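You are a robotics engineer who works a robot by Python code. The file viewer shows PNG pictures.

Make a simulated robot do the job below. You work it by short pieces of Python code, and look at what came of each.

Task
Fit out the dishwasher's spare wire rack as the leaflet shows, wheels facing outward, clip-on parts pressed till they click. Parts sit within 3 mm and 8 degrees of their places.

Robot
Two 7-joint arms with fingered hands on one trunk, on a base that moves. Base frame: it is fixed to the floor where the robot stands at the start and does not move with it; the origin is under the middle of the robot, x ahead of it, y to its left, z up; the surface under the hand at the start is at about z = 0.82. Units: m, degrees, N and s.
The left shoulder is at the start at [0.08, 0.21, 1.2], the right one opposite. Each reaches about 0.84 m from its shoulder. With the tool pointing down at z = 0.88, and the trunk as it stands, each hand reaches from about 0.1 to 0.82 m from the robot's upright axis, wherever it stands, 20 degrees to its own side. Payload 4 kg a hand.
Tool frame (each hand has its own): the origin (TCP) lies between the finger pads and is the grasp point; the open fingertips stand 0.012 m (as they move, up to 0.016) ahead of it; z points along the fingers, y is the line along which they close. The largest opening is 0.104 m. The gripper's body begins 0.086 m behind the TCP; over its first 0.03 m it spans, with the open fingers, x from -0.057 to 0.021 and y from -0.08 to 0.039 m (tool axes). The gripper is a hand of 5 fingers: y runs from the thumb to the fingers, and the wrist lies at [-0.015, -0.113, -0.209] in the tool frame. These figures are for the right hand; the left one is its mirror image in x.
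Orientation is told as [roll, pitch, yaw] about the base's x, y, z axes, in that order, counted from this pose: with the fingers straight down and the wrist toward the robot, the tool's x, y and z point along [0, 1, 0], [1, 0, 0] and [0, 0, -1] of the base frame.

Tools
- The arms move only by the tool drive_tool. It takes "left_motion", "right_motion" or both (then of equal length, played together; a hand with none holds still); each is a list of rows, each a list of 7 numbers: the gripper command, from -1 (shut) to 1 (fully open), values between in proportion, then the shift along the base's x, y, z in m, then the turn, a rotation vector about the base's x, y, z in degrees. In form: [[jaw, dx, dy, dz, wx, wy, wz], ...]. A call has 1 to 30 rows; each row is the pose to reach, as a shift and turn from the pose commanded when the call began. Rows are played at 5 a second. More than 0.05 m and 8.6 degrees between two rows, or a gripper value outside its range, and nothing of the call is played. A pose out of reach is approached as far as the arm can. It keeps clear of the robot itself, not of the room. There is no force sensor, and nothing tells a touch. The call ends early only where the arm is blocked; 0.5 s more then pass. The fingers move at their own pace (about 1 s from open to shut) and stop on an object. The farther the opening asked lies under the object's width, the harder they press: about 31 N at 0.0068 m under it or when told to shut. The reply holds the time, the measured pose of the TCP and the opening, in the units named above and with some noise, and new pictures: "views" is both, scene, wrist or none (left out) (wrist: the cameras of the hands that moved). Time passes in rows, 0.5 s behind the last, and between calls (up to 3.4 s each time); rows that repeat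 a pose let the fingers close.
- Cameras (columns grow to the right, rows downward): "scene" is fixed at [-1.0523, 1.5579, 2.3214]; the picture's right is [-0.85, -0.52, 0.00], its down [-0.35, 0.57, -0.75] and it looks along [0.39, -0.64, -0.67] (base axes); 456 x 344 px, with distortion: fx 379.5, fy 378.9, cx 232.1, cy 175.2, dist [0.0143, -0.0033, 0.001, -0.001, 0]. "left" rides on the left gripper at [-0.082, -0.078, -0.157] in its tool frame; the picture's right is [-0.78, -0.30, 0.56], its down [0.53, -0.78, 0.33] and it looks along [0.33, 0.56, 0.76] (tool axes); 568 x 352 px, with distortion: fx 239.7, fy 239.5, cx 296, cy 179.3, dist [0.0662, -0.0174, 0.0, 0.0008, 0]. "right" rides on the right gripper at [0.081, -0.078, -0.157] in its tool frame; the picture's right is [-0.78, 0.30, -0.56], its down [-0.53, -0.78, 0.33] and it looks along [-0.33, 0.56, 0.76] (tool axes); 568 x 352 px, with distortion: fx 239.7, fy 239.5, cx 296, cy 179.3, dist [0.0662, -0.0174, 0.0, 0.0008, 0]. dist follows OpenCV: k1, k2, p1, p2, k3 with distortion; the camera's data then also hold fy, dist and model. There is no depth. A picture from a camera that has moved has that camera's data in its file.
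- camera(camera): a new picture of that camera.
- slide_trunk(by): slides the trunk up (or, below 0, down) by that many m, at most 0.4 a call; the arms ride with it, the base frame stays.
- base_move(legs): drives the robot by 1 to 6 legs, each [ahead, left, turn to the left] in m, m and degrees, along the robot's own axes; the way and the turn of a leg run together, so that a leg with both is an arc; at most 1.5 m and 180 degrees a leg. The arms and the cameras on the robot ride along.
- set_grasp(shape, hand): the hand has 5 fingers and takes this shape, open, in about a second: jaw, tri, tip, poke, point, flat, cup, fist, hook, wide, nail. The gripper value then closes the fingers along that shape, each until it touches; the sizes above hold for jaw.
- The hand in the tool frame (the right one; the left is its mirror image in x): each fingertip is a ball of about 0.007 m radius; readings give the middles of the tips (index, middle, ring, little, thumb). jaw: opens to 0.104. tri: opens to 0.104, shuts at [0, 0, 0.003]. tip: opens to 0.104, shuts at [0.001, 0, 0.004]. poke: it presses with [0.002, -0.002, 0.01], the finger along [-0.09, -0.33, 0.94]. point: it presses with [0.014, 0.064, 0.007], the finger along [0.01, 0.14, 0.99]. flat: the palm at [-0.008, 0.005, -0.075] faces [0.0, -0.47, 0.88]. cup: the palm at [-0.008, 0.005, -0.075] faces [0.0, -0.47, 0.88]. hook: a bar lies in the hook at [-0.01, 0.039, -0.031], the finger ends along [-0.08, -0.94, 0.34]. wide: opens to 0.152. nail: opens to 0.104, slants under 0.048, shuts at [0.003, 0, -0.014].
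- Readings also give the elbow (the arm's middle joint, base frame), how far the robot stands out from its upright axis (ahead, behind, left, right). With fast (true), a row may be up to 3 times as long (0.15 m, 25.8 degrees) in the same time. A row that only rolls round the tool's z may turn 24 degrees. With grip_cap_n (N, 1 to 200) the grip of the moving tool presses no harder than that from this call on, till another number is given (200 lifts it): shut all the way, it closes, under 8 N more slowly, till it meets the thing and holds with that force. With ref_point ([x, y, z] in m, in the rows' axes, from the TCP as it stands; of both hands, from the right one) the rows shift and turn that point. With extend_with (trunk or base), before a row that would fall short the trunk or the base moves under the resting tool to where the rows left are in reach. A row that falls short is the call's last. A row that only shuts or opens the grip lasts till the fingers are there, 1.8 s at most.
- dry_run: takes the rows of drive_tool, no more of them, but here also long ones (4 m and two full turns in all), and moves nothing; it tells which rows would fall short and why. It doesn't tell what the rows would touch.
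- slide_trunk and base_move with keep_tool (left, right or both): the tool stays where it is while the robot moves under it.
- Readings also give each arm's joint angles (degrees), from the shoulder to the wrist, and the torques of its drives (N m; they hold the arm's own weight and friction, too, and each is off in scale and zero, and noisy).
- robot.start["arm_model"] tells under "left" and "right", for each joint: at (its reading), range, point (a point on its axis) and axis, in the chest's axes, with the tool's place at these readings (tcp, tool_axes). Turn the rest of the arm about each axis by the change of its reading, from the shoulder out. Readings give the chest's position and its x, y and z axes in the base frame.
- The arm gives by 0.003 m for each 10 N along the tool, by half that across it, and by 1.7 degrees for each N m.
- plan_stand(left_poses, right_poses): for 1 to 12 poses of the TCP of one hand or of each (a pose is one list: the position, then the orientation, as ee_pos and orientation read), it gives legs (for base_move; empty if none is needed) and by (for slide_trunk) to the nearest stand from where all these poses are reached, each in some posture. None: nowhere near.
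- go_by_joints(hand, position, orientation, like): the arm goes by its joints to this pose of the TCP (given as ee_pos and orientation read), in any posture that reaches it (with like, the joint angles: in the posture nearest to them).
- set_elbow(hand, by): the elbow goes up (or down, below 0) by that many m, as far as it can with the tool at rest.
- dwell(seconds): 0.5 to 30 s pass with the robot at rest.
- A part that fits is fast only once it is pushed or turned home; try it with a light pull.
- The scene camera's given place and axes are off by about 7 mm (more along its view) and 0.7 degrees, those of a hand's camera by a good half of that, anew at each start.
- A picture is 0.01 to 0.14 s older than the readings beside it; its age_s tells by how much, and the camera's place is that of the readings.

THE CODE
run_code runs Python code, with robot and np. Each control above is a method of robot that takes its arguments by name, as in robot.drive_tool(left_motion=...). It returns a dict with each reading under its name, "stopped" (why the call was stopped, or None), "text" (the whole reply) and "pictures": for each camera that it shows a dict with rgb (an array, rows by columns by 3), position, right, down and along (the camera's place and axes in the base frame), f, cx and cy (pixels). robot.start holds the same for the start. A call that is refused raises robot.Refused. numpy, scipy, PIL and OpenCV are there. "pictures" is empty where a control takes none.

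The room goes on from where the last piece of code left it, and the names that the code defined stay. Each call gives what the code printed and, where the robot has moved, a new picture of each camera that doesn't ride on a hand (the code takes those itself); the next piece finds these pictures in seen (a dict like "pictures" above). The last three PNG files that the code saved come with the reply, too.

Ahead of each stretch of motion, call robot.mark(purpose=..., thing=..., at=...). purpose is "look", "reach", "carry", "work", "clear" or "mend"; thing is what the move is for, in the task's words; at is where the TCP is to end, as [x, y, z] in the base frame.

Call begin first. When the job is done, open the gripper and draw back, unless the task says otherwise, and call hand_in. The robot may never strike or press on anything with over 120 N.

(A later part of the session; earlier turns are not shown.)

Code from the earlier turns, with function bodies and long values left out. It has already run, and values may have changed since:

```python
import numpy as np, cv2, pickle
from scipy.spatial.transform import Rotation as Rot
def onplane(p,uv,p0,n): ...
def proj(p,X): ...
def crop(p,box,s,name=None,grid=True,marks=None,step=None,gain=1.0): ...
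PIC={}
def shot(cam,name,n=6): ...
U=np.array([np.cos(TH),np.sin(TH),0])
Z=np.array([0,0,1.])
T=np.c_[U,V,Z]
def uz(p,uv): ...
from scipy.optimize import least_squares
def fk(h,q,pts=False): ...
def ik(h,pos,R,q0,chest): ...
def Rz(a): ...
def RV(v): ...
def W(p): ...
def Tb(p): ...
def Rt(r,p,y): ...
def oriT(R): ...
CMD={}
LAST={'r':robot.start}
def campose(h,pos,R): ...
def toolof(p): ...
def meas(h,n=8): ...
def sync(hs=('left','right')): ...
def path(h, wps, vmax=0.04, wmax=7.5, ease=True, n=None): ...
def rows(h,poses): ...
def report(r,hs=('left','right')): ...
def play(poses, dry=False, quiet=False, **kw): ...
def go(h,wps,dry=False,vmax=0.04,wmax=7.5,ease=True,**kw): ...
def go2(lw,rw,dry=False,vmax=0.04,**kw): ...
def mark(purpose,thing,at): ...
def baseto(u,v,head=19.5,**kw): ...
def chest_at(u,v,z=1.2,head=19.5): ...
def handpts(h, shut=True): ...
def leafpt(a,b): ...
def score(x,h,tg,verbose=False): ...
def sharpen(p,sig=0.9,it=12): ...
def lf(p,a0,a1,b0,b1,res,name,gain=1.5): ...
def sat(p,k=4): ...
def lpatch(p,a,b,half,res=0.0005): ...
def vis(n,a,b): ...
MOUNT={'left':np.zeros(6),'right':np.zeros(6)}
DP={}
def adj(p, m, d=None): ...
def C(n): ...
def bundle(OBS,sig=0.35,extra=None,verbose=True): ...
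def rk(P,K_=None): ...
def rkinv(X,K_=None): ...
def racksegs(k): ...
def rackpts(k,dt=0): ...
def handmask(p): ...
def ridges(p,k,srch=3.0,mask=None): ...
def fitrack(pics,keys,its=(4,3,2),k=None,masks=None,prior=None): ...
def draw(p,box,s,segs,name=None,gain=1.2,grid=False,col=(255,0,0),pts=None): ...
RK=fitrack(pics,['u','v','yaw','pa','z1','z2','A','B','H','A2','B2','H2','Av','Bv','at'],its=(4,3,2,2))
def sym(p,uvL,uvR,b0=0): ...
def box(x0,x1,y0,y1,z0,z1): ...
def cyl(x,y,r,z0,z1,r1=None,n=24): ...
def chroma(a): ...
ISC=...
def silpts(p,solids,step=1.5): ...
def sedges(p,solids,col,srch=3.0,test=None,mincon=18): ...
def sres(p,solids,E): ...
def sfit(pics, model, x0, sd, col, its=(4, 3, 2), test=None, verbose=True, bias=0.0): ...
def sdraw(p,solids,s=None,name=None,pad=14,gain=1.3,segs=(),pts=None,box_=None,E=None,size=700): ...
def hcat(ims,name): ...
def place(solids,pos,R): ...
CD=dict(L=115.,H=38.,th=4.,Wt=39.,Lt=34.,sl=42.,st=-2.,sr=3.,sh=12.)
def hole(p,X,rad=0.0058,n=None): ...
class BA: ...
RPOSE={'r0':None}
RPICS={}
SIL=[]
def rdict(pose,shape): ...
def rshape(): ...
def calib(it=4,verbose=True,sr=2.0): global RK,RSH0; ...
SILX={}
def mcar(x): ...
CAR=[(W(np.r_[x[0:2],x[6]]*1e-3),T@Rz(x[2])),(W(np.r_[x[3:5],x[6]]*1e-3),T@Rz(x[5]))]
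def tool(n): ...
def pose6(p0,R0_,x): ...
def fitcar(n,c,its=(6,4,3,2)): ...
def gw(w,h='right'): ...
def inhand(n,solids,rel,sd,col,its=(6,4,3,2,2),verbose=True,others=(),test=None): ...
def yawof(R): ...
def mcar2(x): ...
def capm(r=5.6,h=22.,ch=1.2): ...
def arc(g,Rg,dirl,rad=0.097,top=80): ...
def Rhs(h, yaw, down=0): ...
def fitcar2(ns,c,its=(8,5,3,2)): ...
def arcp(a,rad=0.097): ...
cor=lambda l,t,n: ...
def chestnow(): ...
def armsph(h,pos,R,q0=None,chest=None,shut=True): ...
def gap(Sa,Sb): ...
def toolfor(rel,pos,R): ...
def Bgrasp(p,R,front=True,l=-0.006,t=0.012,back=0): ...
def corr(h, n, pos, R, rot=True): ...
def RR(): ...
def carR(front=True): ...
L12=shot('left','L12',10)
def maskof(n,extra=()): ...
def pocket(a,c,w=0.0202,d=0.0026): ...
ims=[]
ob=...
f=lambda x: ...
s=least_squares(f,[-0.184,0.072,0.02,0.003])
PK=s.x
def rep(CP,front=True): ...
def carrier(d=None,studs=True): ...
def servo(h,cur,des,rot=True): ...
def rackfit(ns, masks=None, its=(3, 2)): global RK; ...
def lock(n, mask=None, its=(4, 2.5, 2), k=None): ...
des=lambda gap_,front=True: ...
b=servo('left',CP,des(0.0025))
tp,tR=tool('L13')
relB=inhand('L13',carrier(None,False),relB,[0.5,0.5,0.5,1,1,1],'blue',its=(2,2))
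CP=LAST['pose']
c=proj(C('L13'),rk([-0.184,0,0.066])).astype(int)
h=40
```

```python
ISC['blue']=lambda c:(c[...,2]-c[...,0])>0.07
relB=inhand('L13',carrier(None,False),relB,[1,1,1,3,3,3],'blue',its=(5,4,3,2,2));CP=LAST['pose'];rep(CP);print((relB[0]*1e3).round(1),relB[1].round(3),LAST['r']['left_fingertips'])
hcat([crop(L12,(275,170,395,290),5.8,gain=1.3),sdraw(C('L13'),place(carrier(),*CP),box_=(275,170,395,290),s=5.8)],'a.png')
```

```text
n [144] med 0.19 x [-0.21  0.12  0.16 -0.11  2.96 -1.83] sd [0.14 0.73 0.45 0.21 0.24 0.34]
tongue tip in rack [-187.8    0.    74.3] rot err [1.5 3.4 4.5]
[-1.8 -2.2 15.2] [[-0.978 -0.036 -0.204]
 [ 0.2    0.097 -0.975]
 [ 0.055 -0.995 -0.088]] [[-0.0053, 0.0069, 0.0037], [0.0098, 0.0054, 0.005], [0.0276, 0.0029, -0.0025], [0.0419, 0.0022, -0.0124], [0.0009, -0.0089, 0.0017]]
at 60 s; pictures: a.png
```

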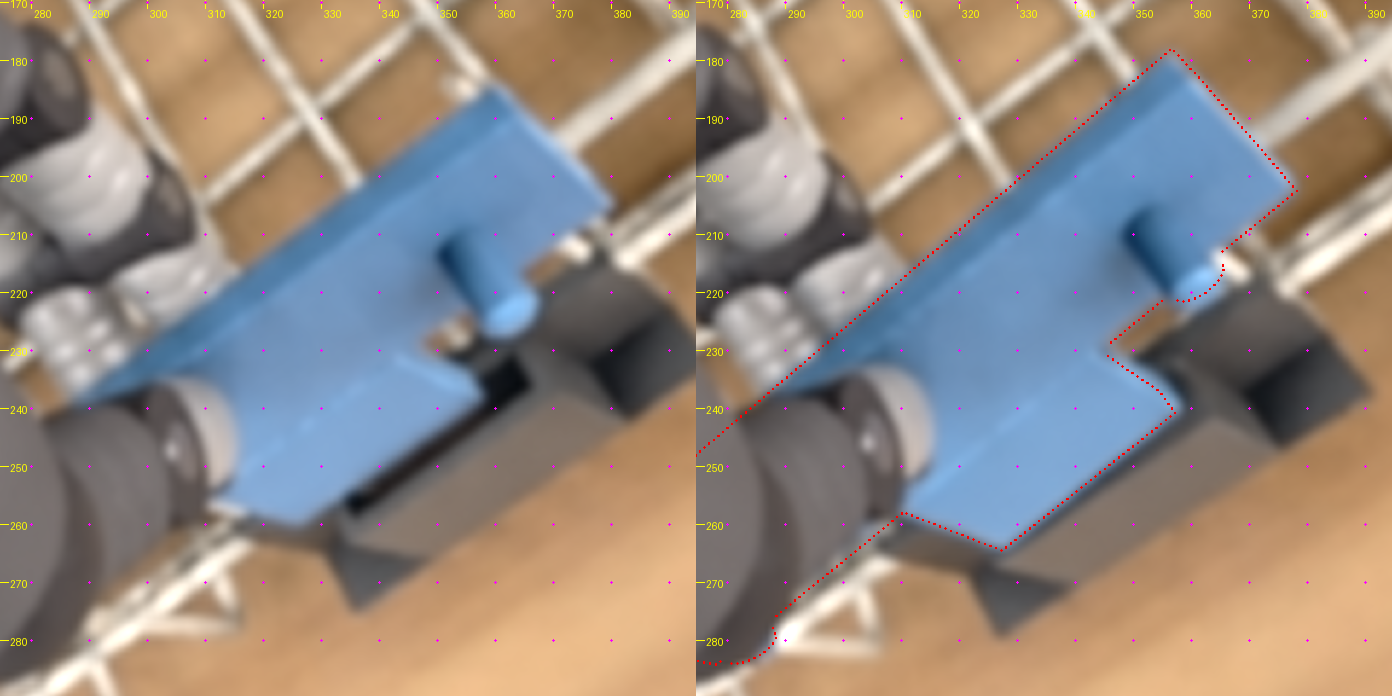

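```python
def look_car(n,front=True,show=True,h='left',sd=[1,1,1,3,3,3]):
    global relB,CP
    shot(h,n,10);tp,tR=tool(n);CP=(tp+tR@relB[0],tR@relB[1]);s=1 if front else -1
    lock(n,maskof(n,place(carrier(),*CP)+[rk(box(-0.192*s,-0.172*s,-0.045,0.045,0.035,0.075))]))
    relB=inhand(n,carrier(None,False),relB,sd,'blue',its=(6,4,3,2,2));CP=LAST['pose'];rep(CP,front);print('in hand',(relB[0]*1e3).round(1),relB[1].round(3).tolist())
    if show: sdraw(C(n),place(carrier(),*CP),box_=(275,170,395,290),s=6.5,segs=[pocket(PK[0]*s,PK[1],PK[2],PK[3])],name='a.png')
p,R=CMD['left'];r=go('left',[(p+Z*0.003,R,-1)]);print(r['left_fingertips'])
look_car('L14')
```

```text
t 60.9 stopped None base [0.1409, 0.0499, 19.9] chest [0.1406, 0.0537, 1.2004]
  left uvz [0.645  0.2977 0.9697] ori [-1.  -1.8 -5.9] err [-0.4 -0.   1.6] [ 0.1 -0.2 -0.1] w 0.0002 elb [0.292 0.445 1.024] 
    q [69.4, 55.6, -67.2, 108.1, 49.8, -80.9, 16.2] tq [-2.36, 11.86, 4.45, 1.94, -0.21, 0.63, 0.08]
[[-0.0098, 0.0052, 0.0033], [0.0101, 0.005, 0.0041], [0.0268, 0.0043, -0.001], [0.0419, 0.0022, -0.0124], [-0.0004, -0.011, 0.0026]]
lock L14 494 med 0.08 [ 0.  -0.   0.5] [-0.01 -0.14  0.03]
n [146] med 0.22 x [ 2.42 -0.48  1.19  2.65 -7.15  2.35] sd [0.13 0.78 0.45 0.18 0.24 0.37]
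tongue tip in rack [-185.7   -4.5   78. ] rot err [-0.9  0.8 -2.5]
in hand [-4.4 -3.  15.7] [[-0.997, -0.002, -0.08], [0.08, 0.046, -0.996], [0.006, -0.999, -0.046]]
at 61 s; pictures: scene, a.png
```

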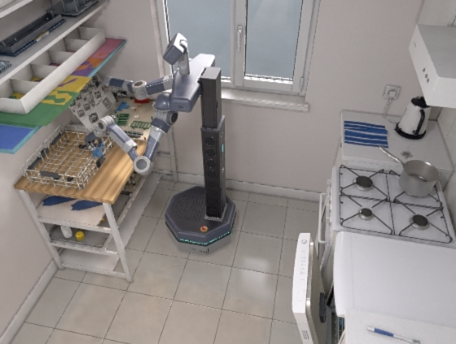

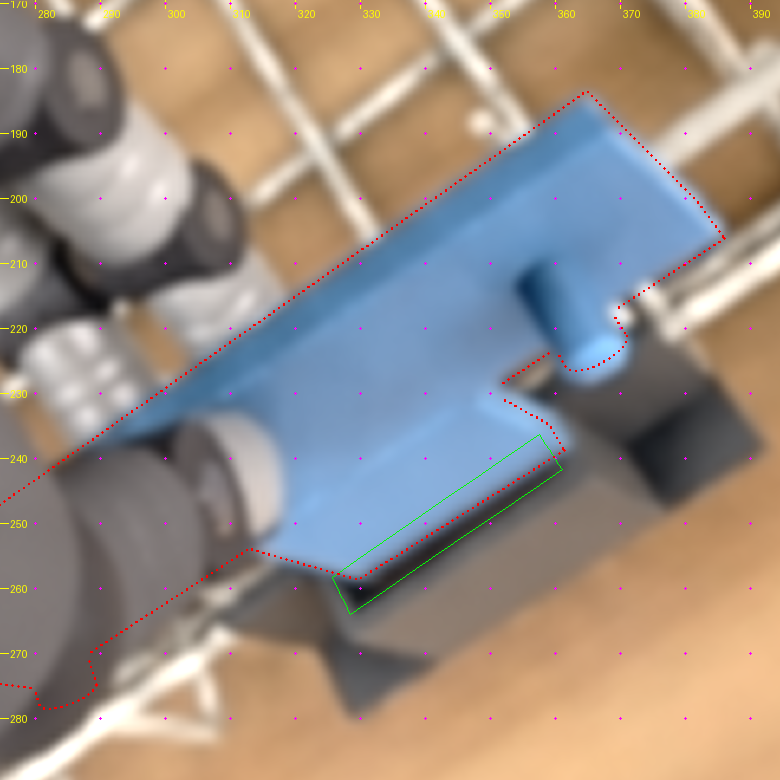

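```python
p,R=CMD['left'];r=play({'left':[(p,R,-1)]*2},grip_cap_n=10);print(r['left_fingertips'])
look_car('L15',show=False)
r=robot.dwell(seconds=0.5);print(r['left_fingertips'],r['time_s'])
look_car('L16')
```

```text
t 61.8 stopped None base [0.1409, 0.0499, 19.9] chest [0.1405, 0.0537, 1.2004]
  left uvz [0.645  0.2974 0.9697] ori [-1.  -1.8 -5.9] err [-0.4 -0.3  1.6] [ 0.1 -0.2 -0.1] w 0.0007 elb [0.292 0.445 1.024] 
    q [69.4, 55.6, -67.2, 108.1, 49.8, -80.9, 16.1] tq [-1.84, 11.85, 4.48, 1.75, -0.23, 0.7, 0.03]
[[-0.0048, 0.0071, 0.0037], [0.0112, 0.0051, 0.0036], [0.0267, 0.002, -0.0026], [0.0419, 0.0022, -0.0124], [0.0002, -0.0104, 0.0028]]
lock L15 497 med 0.08 [ 0.  -0.2  0.5] [-0.   -0.13  0.02]
n [148] med 0.24 x [-0.7   0.61 -0.65 -0.21  6.7  -0.22] sd [0.17 0.75 0.42 0.21 0.28 0.42]
tongue tip in rack [-185.2   -4.    78.5] rot err [-0.7  1.   4.1]
in hand [-3.7 -2.3 15.1] [[-0.981, -0.006, -0.195], [0.195, 0.05, -0.98], [0.015, -0.999, -0.048]]
[[-0.0063, 0.0068, 0.0042], [0.0112, 0.0051, 0.0036], [0.0267, 0.0023, -0.0009], [0.0419, 0.0022, -0.0124], [0.0002, -0.0104, 0.0028]] 62.3
lock L16 498 med 0.08 [-0.  -0.1  0.5] [-0.01 -0.14  0.02]
n [150] med 0.22 x [ 0.22 -0.14 -0.07  0.1  -0.12  0.09] sd [0.14 0.73 0.41 0.19 0.27 0.4 ]
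tongue tip in rack [-185.    -4.2   78.5] rot err [-0.8  0.9  4. ]
in hand [-3.9 -2.2 15.3] [[-0.981, -0.005, -0.193], [0.193, 0.048, -0.98], [0.014, -0.999, -0.046]]
at 62 s; pictures: scene, a.png
```

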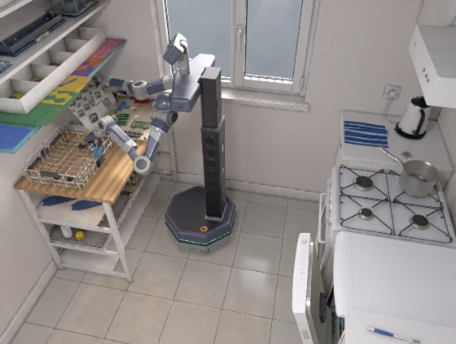

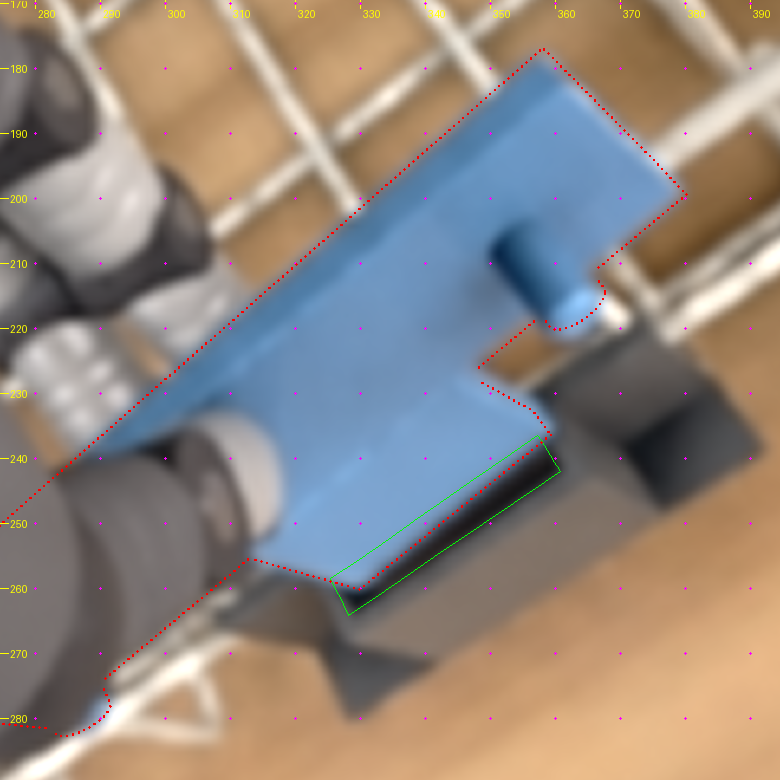

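```python
b=servo('left',CP,des(0.003));r=go('left',[(b[0],b[1],-1)],vmax=0.004,wmax=3,quiet=True);print(r['left_fingertips'])
look_car('L17')
```

```text
[[-0.0063, 0.0068, 0.0042], [0.0112, 0.0051, 0.0036], [0.0267, 0.0023, -0.0009], [0.0419, 0.0022, -0.0124], [0.0002, -0.0104, 0.0028]]
lock L17 476 med 0.09 [-0.2 -0.2 -0.9] [ 0.02 -0.1   0.04]
n [144] med 0.17 x [-0.09  0.09  0.24 -0.63 -0.03 -1.32] sd [0.14 0.73 0.41 0.19 0.23 0.34]
tongue tip in rack [-186.4    2.    74.8] rot err [1.3 0.8 0. ]
in hand [-3.8 -2.5 15.2] [[-0.981, -0.025, -0.193], [0.191, 0.063, -0.98], [0.037, -0.998, -0.057]]
at 63 s; pictures: scene, a.png
```

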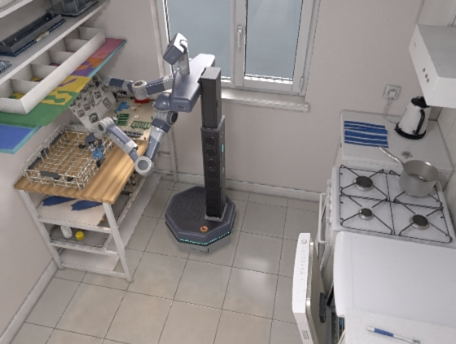

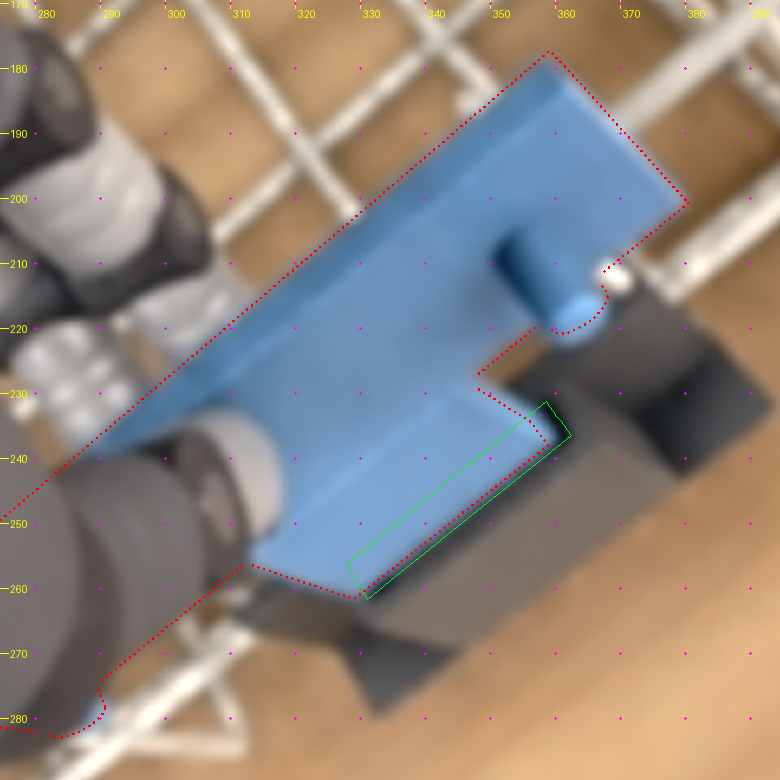

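```python
p,R=CMD['left'];p1=p+RR()@np.array([0.0003,-0.0022,0.001])
r=play({'left':[(p1,R,-1),(p1,R,-1),(p1-Z*0.003,R,-1),(p1-Z*0.007,R,-1),(p1-Z*0.011,R,-1)]});print(r['left_fingertips'])
look_car('L18')
```

```text
t 64.6 stopped None base [0.1409, 0.0499, 19.9] chest [0.1405, 0.0537, 1.2004]
  left uvz [0.6428 0.2982 0.9559] ori [-0.3 -2.5 -9.9] err [-1.3 -0.2  0.7] [-0.1 -0.1 -0.1] w 0.0007 elb [0.283 0.443 1.017] 
    q [71.2, 53.6, -68.6, 107.5, 50.5, -78.2, 10.1] tq [-1.75, 10.96, 4.12, 2.53, -0.24, 0.66, 0.09]
[[-0.0063, 0.0068, 0.0042], [0.0112, 0.0051, 0.0036], [0.0267, 0.0023, -0.0009], [0.0419, 0.0022, -0.0124], [0.0002, -0.0104, 0.0028]]
lock L18 456 med 0.08 [ 0.8 -0.9 -0.4] [ 0.04 -0.11 -0.09]
n [144] med 0.17 x [-0.17  1.27  0.38  1.5  -0.51  0.25] sd [0.14 0.74 0.43 0.19 0.25 0.34]
tongue tip in rack [-185.    -0.7   67.1] rot err [ 1.1 -0.7 -0.5]
in hand [-3.8 -2.8 13.9] [[-0.983, -0.026, -0.184], [0.183, 0.037, -0.982], [0.032, -0.999, -0.031]]
at 65 s; pictures: scene, a.png
```

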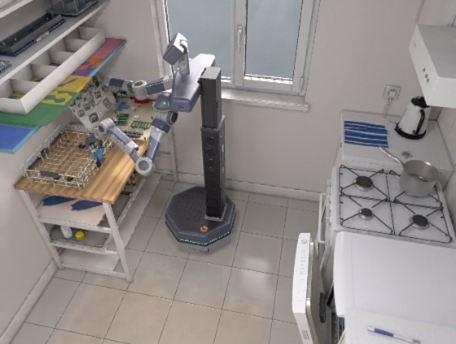

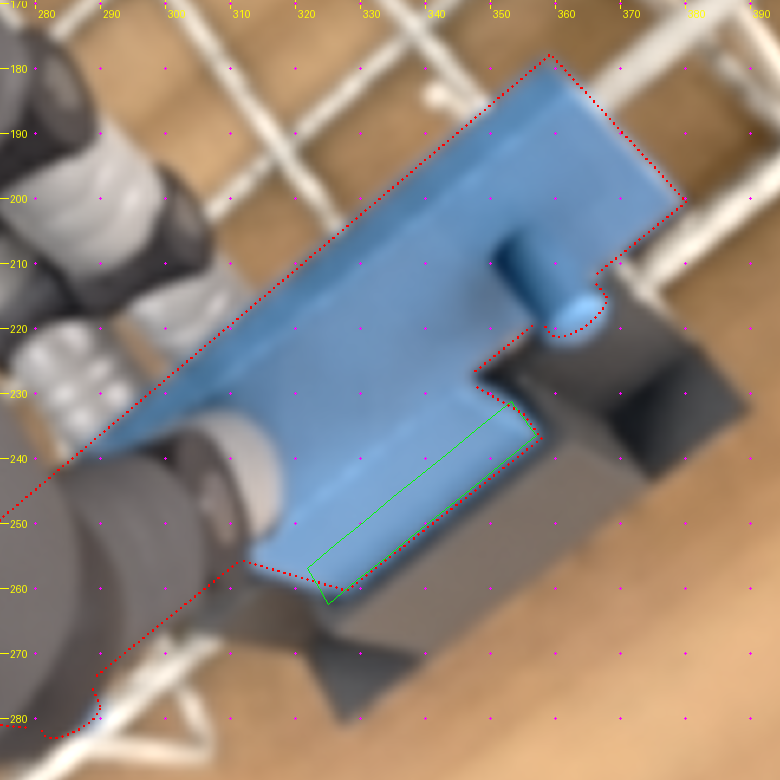

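```python
p,R=CMD['left'];p1=p-Z*0.0065
r=play({'left':[(p-Z*0.003,R,-1),(p1,R,-1),(p1,R,gw(0.014,'left')),(p1,R,gw(0.014,'left'))]},quiet=True)
Rp=Rt(0,0,RK['yaw']);up=rk([-0.193,-0.0025,0.152])
mark('work','wheel carrier',rk([-0.193,-0.0025,0.12]))
r=go('left',[(p1+Z*0.02,R,gw(0.014,'left')),(up+Z*0.002,Rp,gw(0.012,'left'))],vmax=0.012);print(r['left_fingertips'])
L19=shot('left','L19',10)
def fit_seated(n,front=True,c0=0.0,its=(8,6,4,2,2)):
    s=1 if front else -1;p0=rk([PK[0]*s,0,PK[1]+0.0193+c0]);R0_=carR(front)
    def m(x):
        LAST['pose']=pose6(p0,R0_,x);S=place(carrier(None,False),*LAST['pose']);return S
    test=lambda p,q,ci,co:((onplane(p,q,p0,R0_[:,2])-p0)@Z)>-0.016-c0
    x=sfit([C(n)],m,np.zeros(6),[0.7,8,0.7,2,1.5,2],'blue',its=its,test=test);m(x);print('above seat mm',round(x[1]+c0*1e3,1));return LAST['pose']
lock('L19',maskof('L19',[rk(box(-0.2,-0.172,-0.06,0.06,0.035,0.13))]))
CP=fit_seated('L19',True,0.008)
sdraw(C('L19'),place(carrier(),*CP),box_=(275,170,395,290),s=6.5,segs=[pocket(PK[0],PK[1],PK[2],PK[3])],name='a.png')
```

```text
t 67.8 stopped None base [0.1409, 0.0499, 19.9] chest [0.1406, 0.0536, 1.2009]
  left uvz [0.6313 0.2952 0.9767] ori [ 0.1 -0.6  1.1] err [-1.   0.8  2.8] [ 0.1 -0.6 -0.2] w 0.0115 elb [0.296 0.447 1.027] 
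    q [67.8, 56.6, -67.7, 112.0, 44.7, -86.7, 26.3] tq [-1.53, 11.14, 4.13, 1.42, -0.4, 0.63, -0.02]
[[-0.0064, 0.0133, 0.004], [0.0099, 0.0131, 0.0044], [0.0271, 0.0138, 0.001], [0.0425, 0.0163, -0.0121], [0.0003, -0.0138, 0.0027]]
lock L19 497 med 0.07 [ 1.3 -0.1 -0.2] [-0.   -0.09  0.  ]
n [62] med 0.08 x [ 0.54 -9.13  0.02 -0.27  0.34 -0.85] sd [0.27 2.07 0.66 1.8  0.39 0.8 ]
above seat mm -1.1
at 68 s; pictures: scene, a.png
```

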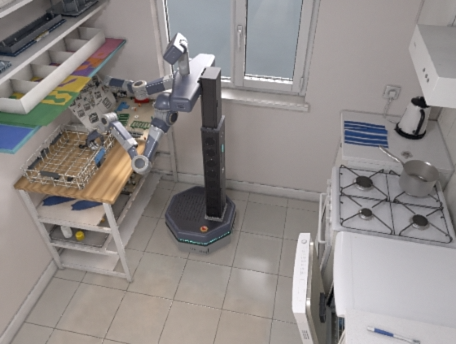

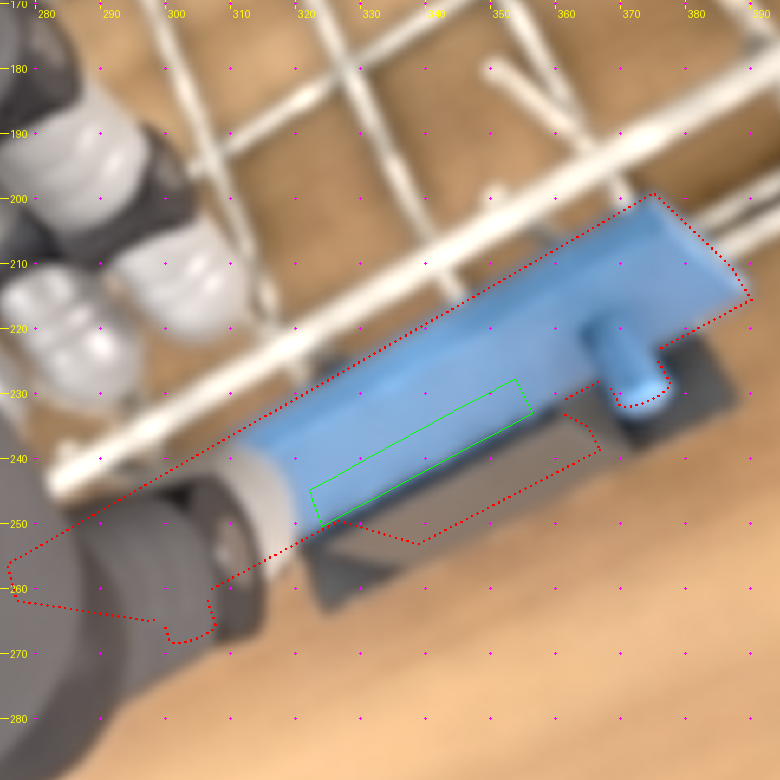

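```python
CP0=CP
pr=rk([-0.1985,-0.003,0.1245])-W([-0.001,0.0005,0.002]);jw=gw(0.009,'left');Rp=RV(W([0,0.5,0]))@Rt(0,0,RK['yaw'])
r=go('left',[(pr+Z*0.012,Rp,jw),(pr+Z*0.004,Rp,jw)],vmax=0.01,ease=False)
L20=shot('left','L20',10)
r=play({'left':[(pr-Z*d,Rp,jw) for d in (0.0,0.004,0.008)]});print(r['left_fingertips'])
L21=shot('left','L21',10)
for n in ['L20','L21']:
    lock(n,maskof(n,[rk(box(-0.2,-0.172,-0.06,0.06,0.035,0.13))]));CP=fit_seated(n,True,0.001,its=(4,3,2,2));print('tcp c',(rkinv(tool(n)[0])*1e3).round(1))
hcat([sdraw(C(n),place(carrier(),*CP),box_=(275,165,405,295),s=5.3) for n in ['L20','L21']],'a.png')
```

```text
t 68.9 stopped None base [0.1409, 0.0499, 19.9] chest [0.1405, 0.0536, 1.2009]
  left uvz [0.6274 0.2933 0.949 ] ori [0.1 0.  1.1] err [-0.4 -0.   2.6] [ 0.1 -0.5 -0.2] w 0.009 elb [0.285 0.439 1.01 ] 
    q [70.2, 52.4, -71.4, 111.9, 41.2, -84.1, 24.8] tq [-2.45, 10.37, 3.78, 1.71, -0.49, 0.64, 0.06]
t 69.9 stopped None base [0.1409, 0.0499, 19.9] chest [0.1406, 0.0523, 1.1988]
  left uvz [0.6275 0.2932 0.9409] ori [-0.1 -0.4  1.3] err [-0.3 -0.1  6.5] [-0.1 -0.9  0. ] w 0.0095 elb [0.28  0.438 1.006] 
    q [71.0, 50.9, -72.6, 111.7, 39.7, -82.6, 24.2] tq [-2.22, 9.0, 1.89, -0.04, 0.05, -0.42, -0.07]
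[[-0.0065, 0.0095, 0.0036], [0.0114, 0.0106, 0.0024], [0.0269, 0.0122, -0.0003], [0.0428, 0.0152, -0.0124], [-0.0002, -0.0136, 0.0031]]
lock L20 456 med 0.07 [-0.5 -1.   0.3] [-0.02 -0.06 -0.  ]
n [59] med 0.08 x [ 0.59 -2.91 -0.11 -0.37  0.17 -0.14] sd [0.27 1.77 0.66 1.82 0.46 0.84]
above seat mm -1.9
tcp c [-198.6   -2.9  127.3]
lock L21 442 med 0.09 [-0.   0.6 -1. ] [ 0.   -0.08  0.04]
n [52] med 0.13 x [ 0.2  -5.01  0.02  0.08  0.37 -0.21] sd [0.28 1.76 0.66 1.89 0.53 0.85]
above seat mm -4.0
tcp c [-198.2   -3.1  119.7]
at 70 s; pictures: scene, a.png
```

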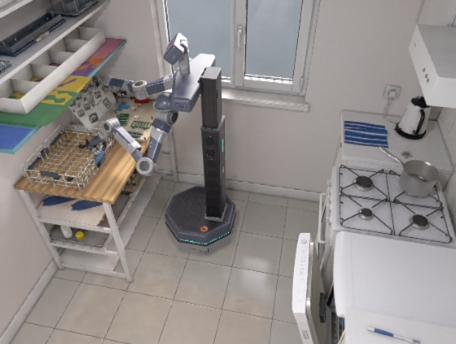

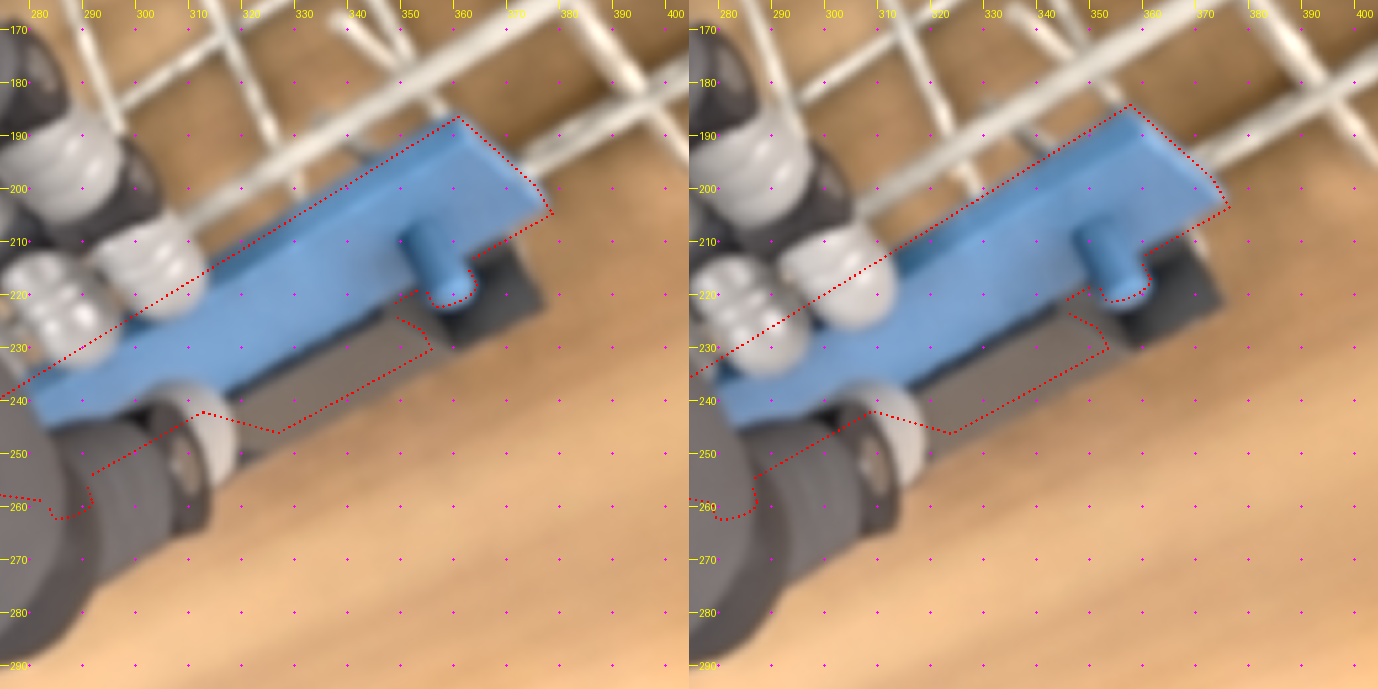

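```python
def jac(h,q):
    t0,R0_=fk(h,q);J=[]
    for i in range(7):
        q2=np.array(q,float);q2[i]+=0.05;t,R=fk(h,q2);J.append((t-t0)/np.radians(0.05))
    return chestnow()[1]@np.array(J).T
def force(h,r,tq0):
    J=jac(h,r[h+'_joint angles']);d=np.array(r[h+'_joint torques'])-np.array(tq0);w=np.array([1,1,1,1.3,3,3,3])
    return Tb(-np.linalg.lstsq(J.T*w[:,None],d*w,rcond=None)[0]).round(1)
tq0=[-2.45, 10.37, 3.78, 1.71, -0.49, 0.64, 0.06];print(force('left',r,tq0))
p=CMD['left'][0]+RR()[:,0]*0.0018
r=play({'left':[(p-Z*d,Rp,jw) for d in (0.002,0.005)]});print(r['left_fingertips'],force('left',r,tq0))
n='L22';shot('left',n,10);lock(n,maskof(n,[rk(box(-0.2,-0.172,-0.06,0.06,0.035,0.13))]));CP=fit_seated(n,True,0.001,its=(4,3,2,2));print('tcp c',(rkinv(tool(n)[0])*1e3).round(1))
sdraw(C(n),place(carrier(),*CP),box_=(275,165,405,295),s=5.3,name='a.png')
```

```text
[1.5 0.  7.2]
t 70.8 stopped None base [0.1409, 0.05, 19.9] chest [0.1389, 0.0508, 1.1993]
  left uvz [0.6296 0.2928 0.9409] ori [ 0.1 -0.6  1.2] err [ 0.  -0.5 11.5] [ 0.1 -1.1 -0.1] w 0.0091 elb [0.281 0.439 1.008] 
    q [70.8, 51.4, -73.0, 111.2, 39.7, -82.0, 24.6] tq [-2.11, 7.05, -0.48, -1.59, 0.46, -1.5, -0.19]
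[[-0.0065, 0.0095, 0.0036], [0.0116, 0.011, 0.0048], [0.0269, 0.0122, -0.0003], [0.0428, 0.0152, -0.0124], [-0.0002, -0.0136, 0.0031]] [ 2.7  0.1 15.1]
lock L22 444 med 0.08 [-0.4 -0.8  0.4] [-0.01 -0.16 -0.08]
n [56] med 0.08 x [ 0.66 -3.16 -0.15  0.03  0.19 -0.05] sd [0.26 1.69 0.66 1.74 0.45 0.73]
above seat mm -2.2
tcp c [-196.2   -3.3  119.7]
at 71 s; pictures: scene, a.png
```

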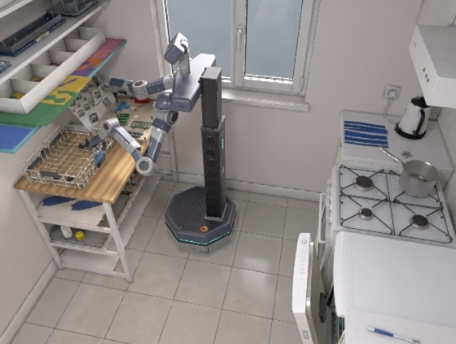

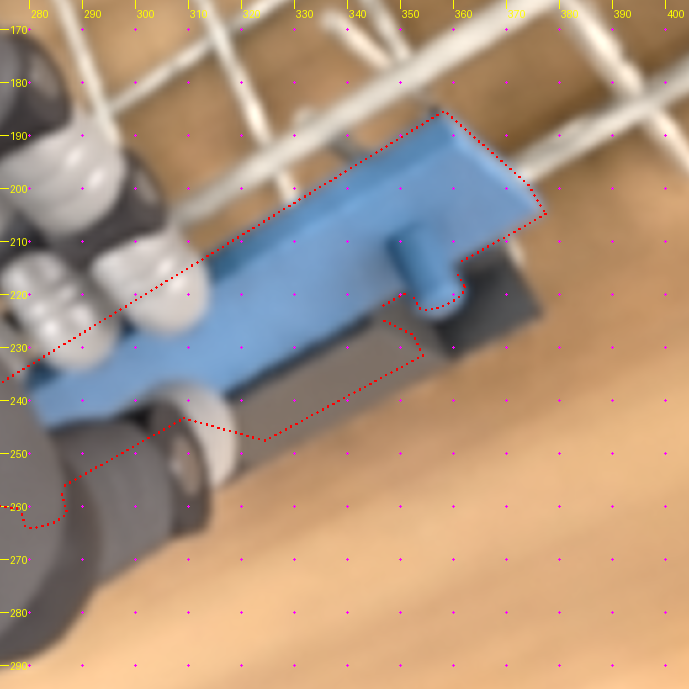

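```python
CARF=(rkinv(CP[0]),)
p,R=CMD['left'];jo=gw(0.05,'left')
# finger tips at y=+0.032 -> 14 mm inside the rim
hk=rk([-0.176+0.016-0.032,-0.003,0.098])
wps=[(p+Z*0.028,Rp,gw(0.012,'left')),(hk+Z*0.042,Rp,jo),(hk,Rp,jo),(hk-U*0.172,Rp,jo)]
go('left',wps,dry=True,vmax=0.025)
for u in (0.55,0.5,0.46):
    q,e,P=ik('left',W([u,0.294,0.918]),Rp,LAST['r']['left_joint angles'],chestnow());print(q.round(),round(e,1),Tb(P[3]).round(2))
# rear wheel reach
for head,bu,bv in [(-25,0.17,0.2),(-35,0.17,0.25),(-15,0.17,0.15)]:
  for uu in (0.87,0.89):
    q,e,P=ik('left',W([uu,0.345,0.916]),Rt(0,0,-89),[20,70,-60,40,90,-60,-30],chest_at(bu,bv,1.2,19.5+head));print(head,uu,q.round(),round(e,1),Tb(P[3]).round(2),np.linalg.norm(P[5]-P[1]).round(3))
```

```text
every row is in reach
left fingertips at the last pose, as now bent (base frame): [[0.346, 0.428, 0.917], [0.342, 0.445, 0.916], [0.337, 0.46, 0.92], [0.334, 0.476, 0.932], [0.323, 0.426, 0.917]]
[ 91.  45. -86. 124.  38. -82.  21.] 0.0 [0.2  0.42 0.99]
[107.  18. -84. 133.  27. -96.  -4.] 0.0 [0.18 0.29 0.91]
[ 107.   85. -114.  139.   41.  -51.   49.] 0.0 [0.12 0.49 1.18]
-25 0.87 [ 48.  74. -59.  30.  93. -89. -87.] 0.0 [0.58 0.49 1.11] 0.57
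-25 0.89 [ 42.  78. -58.  15.  93. -89. -94.] 0.0 [0.6  0.46 1.13] 0.589
-35 0.87 [ 63.  70. -60.  44.  91. -88. -79.] 0.0 [0.59 0.52 1.09] 0.542
-35 0.89 [ 58.  73. -59.  34.  92. -88. -83.] 0.0 [0.61 0.5  1.1 ] 0.562
-15 0.87 [  28.   82.  -57.    2.   93.  -90. -102.] 2.6 [0.58 0.42 1.15] 0.599
-15 0.89 [  28.   82.  -58.    2.   94.  -87. -102.] 13.9 [0.58 0.41 1.15] 0.599
at 71 s; pictures: scene
```

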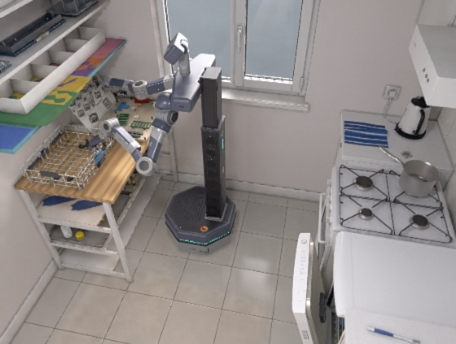

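```python
mark('reach','wire rack',hk)
r=go('left',wps[:3],vmax=0.018,quiet=True);tq0=r['left_joint torques']
mark('work','wire rack',hk-U*0.157)
r=go('left',[(hk-U*0.05,Rp,jo)],vmax=0.014);print(force('left',r,tq0))
L23=shot('left','L23',8)
k=dict(RK);k['u']-=0.043
k=fitrack([C('L23')],['u','v','yaw'],its=(8,5,3,2),k=k)
draw(C('L23'),(200,0,568,352),2.6,list(rk(racksegs(k),k)),'a.png')
```

```text
t 73.9 stopped None base [0.1409, 0.05, 19.9] chest [0.143, 0.0526, 1.1987]
  left uvz [0.5854 0.295  0.9204] ori [0.5 0.3 0.5] err [2.1 1.1 2.5] [ 0.5 -0.2 -0.8] w 0.0501 elb [0.234 0.422 0.989] 
    q [82.2, 45.8, -80.3, 119.2, 37.4, -82.4, 21.4] tq [-0.49, 8.83, 2.38, 2.78, 0.54, -1.83, 0.25]
[11.7  0.3  1.3]
n [456] med 0.162 {'u': 0.7877, 'v': 0.3026, 'yaw': 1.5299}
at 74 s; pictures: scene, a.png
```

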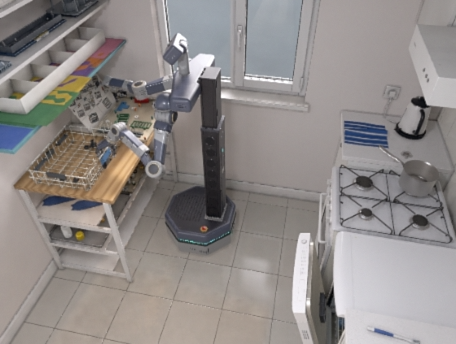

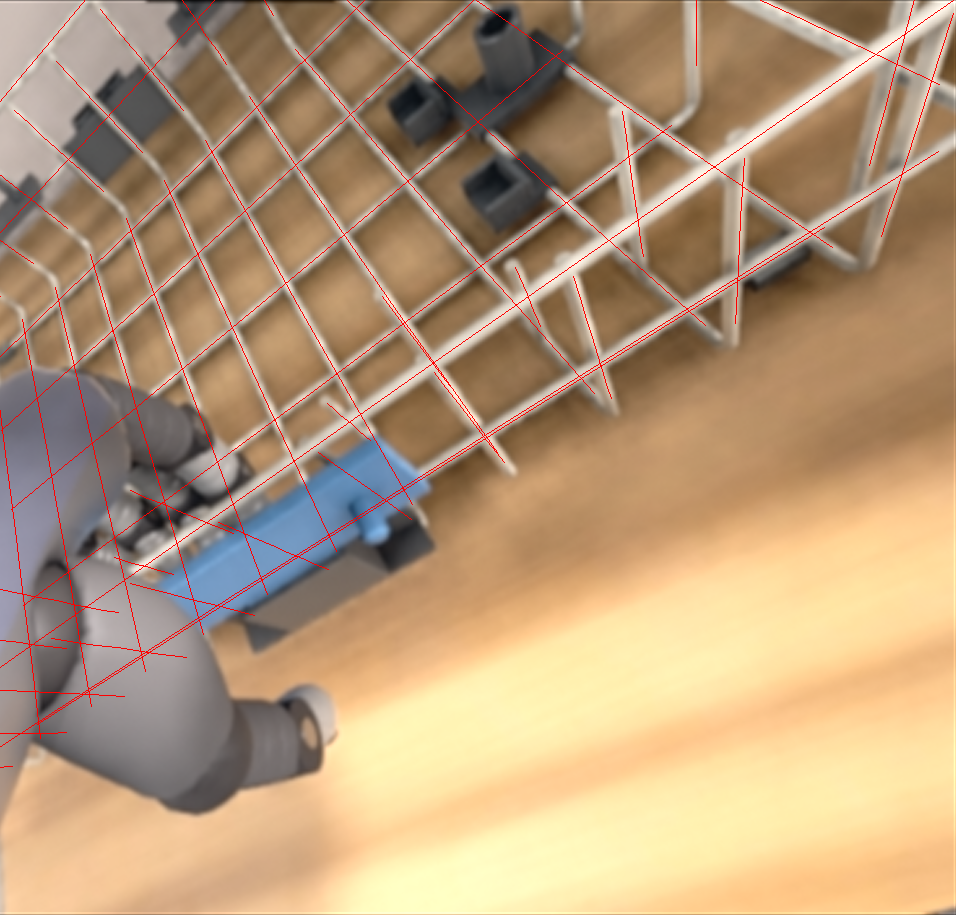

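```python
p=hk-U*0.163
r=go('left',[(p,Rp,jo)],vmax=0.02);print(force('left',r,tq0))
mark('clear','wire rack',p+U*0.01+Z*0.07)
r=go('left',[(p+U*0.008+Z*0.004,Rp,jo),(p+U*0.012+Z*0.05,Rp,gw(0.04,'left')),(p+W([0.04,-0.05,0.10]),Rt(0,0,-15),gw(0.028,'left'))],vmax=0.03)
L24=shot('left','L24',8)
k['u']=0.675
k=fitrack([C('L24')],['u','v','yaw'],its=(8,5,3,2),k=k)
draw(C('L24'),(200,0,568,352),2.6,list(rk(racksegs(k),k)),'a.png')
```

```text
t 76.3 stopped None base [0.141, 0.05, 19.9] chest [0.1432, 0.0522, 1.1999]
  left uvz [0.4751 0.2942 0.9222] ori [ 1.  -0.2  0.3] err [4.8 0.3 4.3] [ 1.  -0.7 -1. ] w 0.0507 elb [0.121 0.492 1.164] 
    q [106.2, 81.8, -111.2, 139.0, 41.8, -54.4, 45.5] tq [0.0, 9.71, -0.88, 2.27, 1.66, -2.08, 0.48]
[11.3  0.3 11.1]
t 78.8 stopped None base [0.1409, 0.0499, 19.9] chest [0.1404, 0.0523, 1.1994]
  left uvz [0.5088 0.2446 1.0185] ori [ -0.1  -0.2 -15.1] err [-1.4  0.6  0.6] [-0.1 -0.2 -0.1] w 0.0289 elb [0.199 0.509 1.226] 
    q [91.2, 95.5, -83.1, 135.2, 78.6, -58.8, 34.6] tq [-1.56, 9.31, 3.85, -1.75, -0.55, 0.6, 0.04]
n [469] med 0.153 {'u': 0.6792, 'v': 0.306, 'yaw': 3.9216}
at 79 s; pictures: scene, a.png
```

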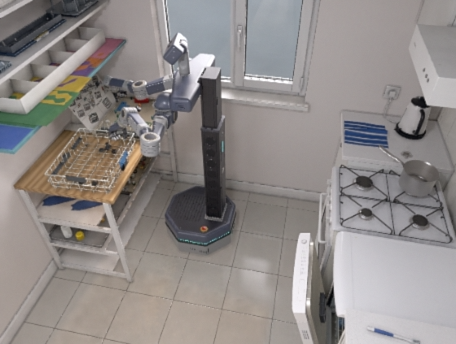

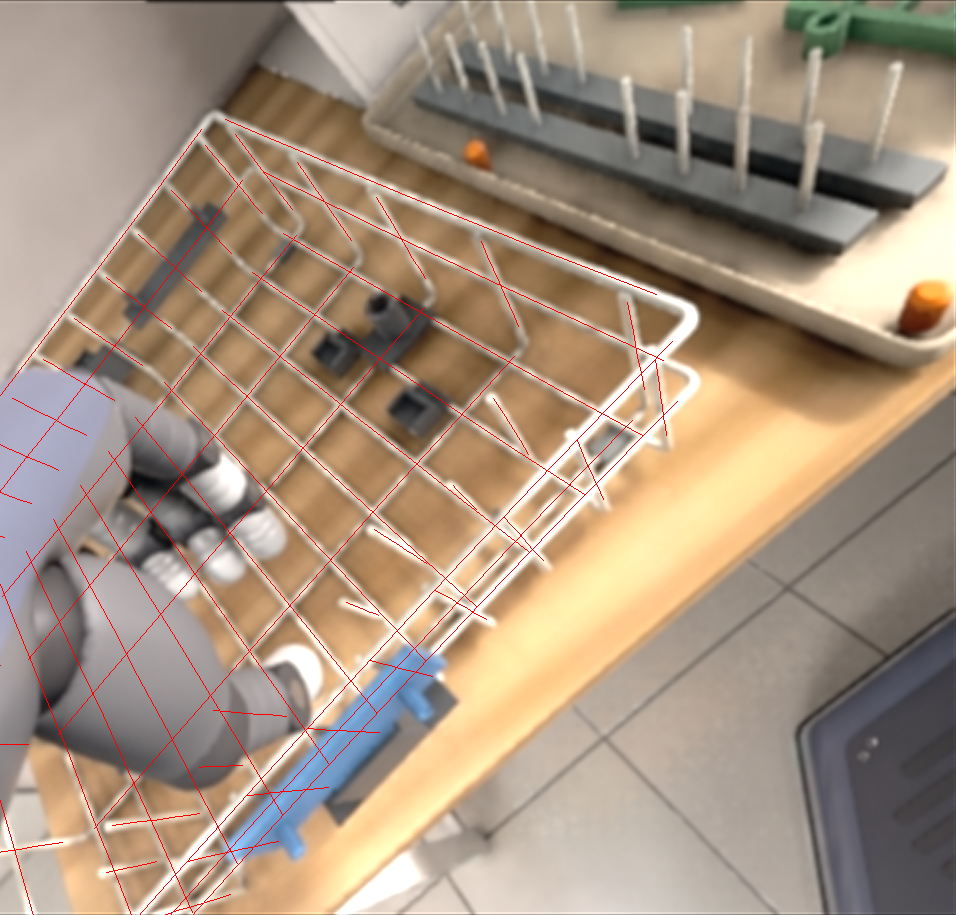

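```python
RPOSE['r1']=np.array([k['u']*1e3,k['v']*1e3,k['yaw']]);RK=k
RPICS['L24']=('r1',maskof('L24',[rk(box(-0.2,-0.172,-0.06,0.06,0.035,0.12))]))
for n in ['L19']: RPICS[n]=('r0',cv2.bitwise_or(handmask(PIC[n]),np.pad(np.ones((110,140),np.uint8),((190,52),(260,168)))))
SIL.append(('car',['R19'],lambda x:mcar(x)[2:],'blue'))
ISC['blue']=lambda c:(c[...,2]-c[...,0])>0.09
exec(open('lib7.py').read().split('def calib')[1].split('SILX={}')[0].join(['def calib','']).replace('XXX',''))
def _cam(s,n):
    h=PIC[n]['cam'];s.add('m'+h,MOUNT[h],[2.5]*3+[0.3]*3,np.zeros(6));s.add('d'+n,DP.get(n,np.zeros(6)),[1.0]*3+[0.08]*3,np.zeros(6));return ['m'+h,'d'+n]
BA.cam=_cam
b=calib(sr=3,verbose=False);b=calib();b.show('car')
x=SILX['car'][0];CAR[1]=(W(np.r_[x[3:5],x[6]]*1e-3),T@Rz(x[5]));cp,cR=CAR[1]
RA=Rt(0,0,-96);st2=cp-cR[:,0]*0.04;gA=np.r_[(st2-RA@np.array([0.003,-0.002,0]))[:2],0.8228];REL=(RA.T@(cp-gA),RA.T@cR)
for zc in (1.2,1.12):
    q,e,P=ik('right',gA,RA,LAST['r']['right_joint angles'],chest_at(0.15,0,zc,19.9));print(q.round(),round(e,1),np.linalg.norm(P[5]-P[1]).round(3))
def carV(tilt,yw): return T@Rz(yw)@RV([tilt,0,0])
for tilt,yw,pc in [(35,0,[0.68,-0.12,1.02]),(40,15,[0.66,-0.10,1.02]),(45,25,[0.66,-0.08,1.02]),(35,-15,[0.68,-0.12,1.02])]:
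    Rc_=carV(tilt,yw);a=toolfor(REL,W(pc),Rc_);b=Bgrasp(W(pc),Rc_,False,0.016,0.015)
    qa,ea,Pa,Sa=armsph('right',*a,q0=[-30,70,70,100,-40,-80,0]);qb,eb,Pb,Sb=armsph('left',*b,q0=[20,50,-50,90,70,-60,0])
    print(tilt,yw,qa.round(),round(ea,1),Tb(Pa[3]).round(2),Tb(Pa[5]).round(2),qb.round(),round(eb,1),Tb(Pb[3]).round(2),gap(Sa[:5],Sb[:5]),gap(Sa[20:],Sb),gap(Sa,Sb[20:]))
```

```text
mleft [-3.51 -5.01  2.27  0.03  0.27 -0.14] +- [0.75 0.8  1.01 0.05 0.06 0.06]
mright [ 1.28  1.08 -0.25  0.26  0.31 -0.51] +- [0.88 0.72 0.94 0.08 0.09 0.08]
rs [ 820.41   75.16   39.93    5.35  176.49  218.05  111.8   176.24  217.83
   59.68  173.68  214.93 -128.69] +- [1.24 0.12 0.06 0.28 0.29 0.33 0.28 0.3  0.33 0.21 0.3  0.32 0.34]
r1 [678.51 305.6    3.88] +- [1.33 1.35 0.12]
pose noise {'L0': 0.5, 'R0': 1.0, 'R1': 1.0, 'L4': 1.1, 'R2': 0.9, 'R3': 0.5, 'R4': 0.6, 'R5': 0.8, 'R6': 0.4, 'R7': 0.8, 'R8': 0.1, 'R9': 0.9, 'L1': 1.7, 'L2': 0.4, 'L3': 0.7, 'L12': 1.7, 'L24': 0.7, 'L19': 1.1, 'R19': 0.8}
car [ 579.86 -304.56  -21.9   809.47 -346.59  -85.86  827.13  114.99   38.68
    5.47   39.07   35.27] +- [0.55 0.54 0.12 0.66 0.56 0.12 1.24 0.33 0.17 0.29 0.17 0.14]
[  -5.   73.   89.    6. -124.  -80.  103.] 0.0 0.597
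[ -13.   81.   90.   23. -123.  -81.   92.] 0.0 0.579
35 0 [ -49.   71.   79.  112.  -30. -102.  -25.] 0.0 [0.4  0.02 1.1 ] [ 0.53 -0.24  1.19] [  2.  48. -25.  55. 108. -71. -80.] 0.0 [0.44 0.23 0.99] (np.float64(0.076), 4, 4) (np.float64(0.104), 0, 27) (np.float64(0.104), 20, 7)
40 15 [ -43.   75.   83.  107.  -29. -114.  -38.] 0.0 [0.42 0.   1.12] [ 0.55 -0.27  1.18] [ 16.  38. -40.  82.  94. -53. -61.] 0.0 [0.39 0.27 0.95] (np.float64(0.076), 4, 4) (np.float64(0.067), 0, 0) (np.float64(0.136), 20, 4)
45 25 [ -39.   84.   92.   98.  -39. -115.  -49.] 0.0 [ 0.45 -0.01  1.17] [ 0.58 -0.27  1.17] [ 25.  36. -49.  94.  78. -47. -42.] 0.0 [0.37 0.3  0.95] (np.float64(0.076), 4, 4) (np.float64(0.05), 0, 0) (np.float64(0.121), 20, 5)
35 -15 [-60.  65.  77. 118. -32. -92.  -6.] 0.0 [0.35 0.04 1.07] [ 0.5  -0.19  1.19] [ -6.  63. -19.  26. 109. -91. -92.] 0.0 [0.48 0.19 1.05] (np.float64(0.076), 4, 4) (np.float64(0.067), 0, 27) (np.float64(0.067), 20, 7)
at 79 s; pictures: none, as the robot has not moved
```

```python
RA=Rt(0,0,-89);gA=np.r_[(st2-RA@np.array([0.003,-0.002,0]))[:2],0.8195]
Rh=carV(35,-3);ph=W([0.68,-0.12,1.02]);b=Bgrasp(ph,Rh,False,0.017,0.015,back=0.10)
go('right',[(gA,RA,gw(0.019))],dry=True)
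lw=[(W([0.60,0.10,1.08]),Rt(0,-30,-55),gw(0.02,'left')),(b[0],b[1],gw(0.02,'left'))];rw=[(gA+Z*0.028,RA,gw(0.019))]
go2(lw,rw,dry=True)
mark('reach','wheel carrier',gA)
r=go2(lw,rw);print(r['right_fingertips'])
R20=shot('right','R20');c=fitcar2(['R20'],(np.r_[cp[:2],0.826],cR),its=(5,3,2));tp,tR=tool('R20');print('stud in tool',((c[0]+c[1]@np.array([-0.04,0,0.009])-tp)@tR*1e3).round(1))
tips=tp+np.array(r['right_fingertips'])@tR.T
sdraw(C('R20'),place(carrier(),*c),pad=30,size=700,pts=tips,name='a.png',gain=1.5)
```

```text
every row is in reach
right fingertips at the last pose, as now bent (base frame): [[0.869, -0.037, 0.834], [0.85, -0.022, 0.867], [0.834, -0.025, 0.876], [0.823, -0.027, 0.881], [0.857, -0.006, 0.835]]
every row is in reach
left fingertips at the last pose, as now bent (base frame): [[0.668, 0.192, 1.103], [0.684, 0.197, 1.103], [0.699, 0.204, 1.106], [0.711, 0.217, 1.114], [0.666, 0.218, 1.068]]
right fingertips at the last pose, as now bent (base frame): [[0.869, -0.037, 0.862], [0.85, -0.022, 0.895], [0.834, -0.025, 0.904], [0.823, -0.027, 0.909], [0.857, -0.006, 0.863]]
t 82.7 stopped None base [0.1409, 0.0499, 19.9] chest [0.1396, 0.0522, 1.1991]
  left uvz [ 0.701  -0.0256  1.0853] ori [  0.2 -55.3 -93.1] err [-0.9  1.3 -0.7] [-0.3 -0.1  0.1] w 0.0212 elb [0.455 0.327 1.047] 
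    q [23.2, 62.1, -55.6, 57.5, 136.9, -71.5, -80.8] tq [-1.8, 15.5, 4.61, 2.94, 1.18, -0.03, 0.07]
  right uvz [ 0.8048 -0.3087  0.8485] ori [  0.2   0.  -89.3] err [1.2 0.1 1. ] [ 0.  -0.2 -0.3] w 0.0183 elb [ 0.501 -0.109  1.123] 
    q [-15.3, 75.4, 89.6, 27.7, -120.7, -71.4, 87.1] tq [0.57, 18.51, -4.32, 0.69, -0.95, -0.09, 0.18]
[[0.0043, 0.0172, -0.0136], [-0.0094, -0.0037, -0.0475], [-0.0246, -0.007, -0.0562], [-0.0356, -0.01, -0.0608], [0.0025, -0.0176, -0.0147]]
n [154] med 0.23 x [-2.31  0.7  -0.4   0.28] sd [0.13 0.2  0.13 0.33]
stud in tool [ 1.6 -0.4 13.9]
at 83 s; pictures: scene, a.png
```

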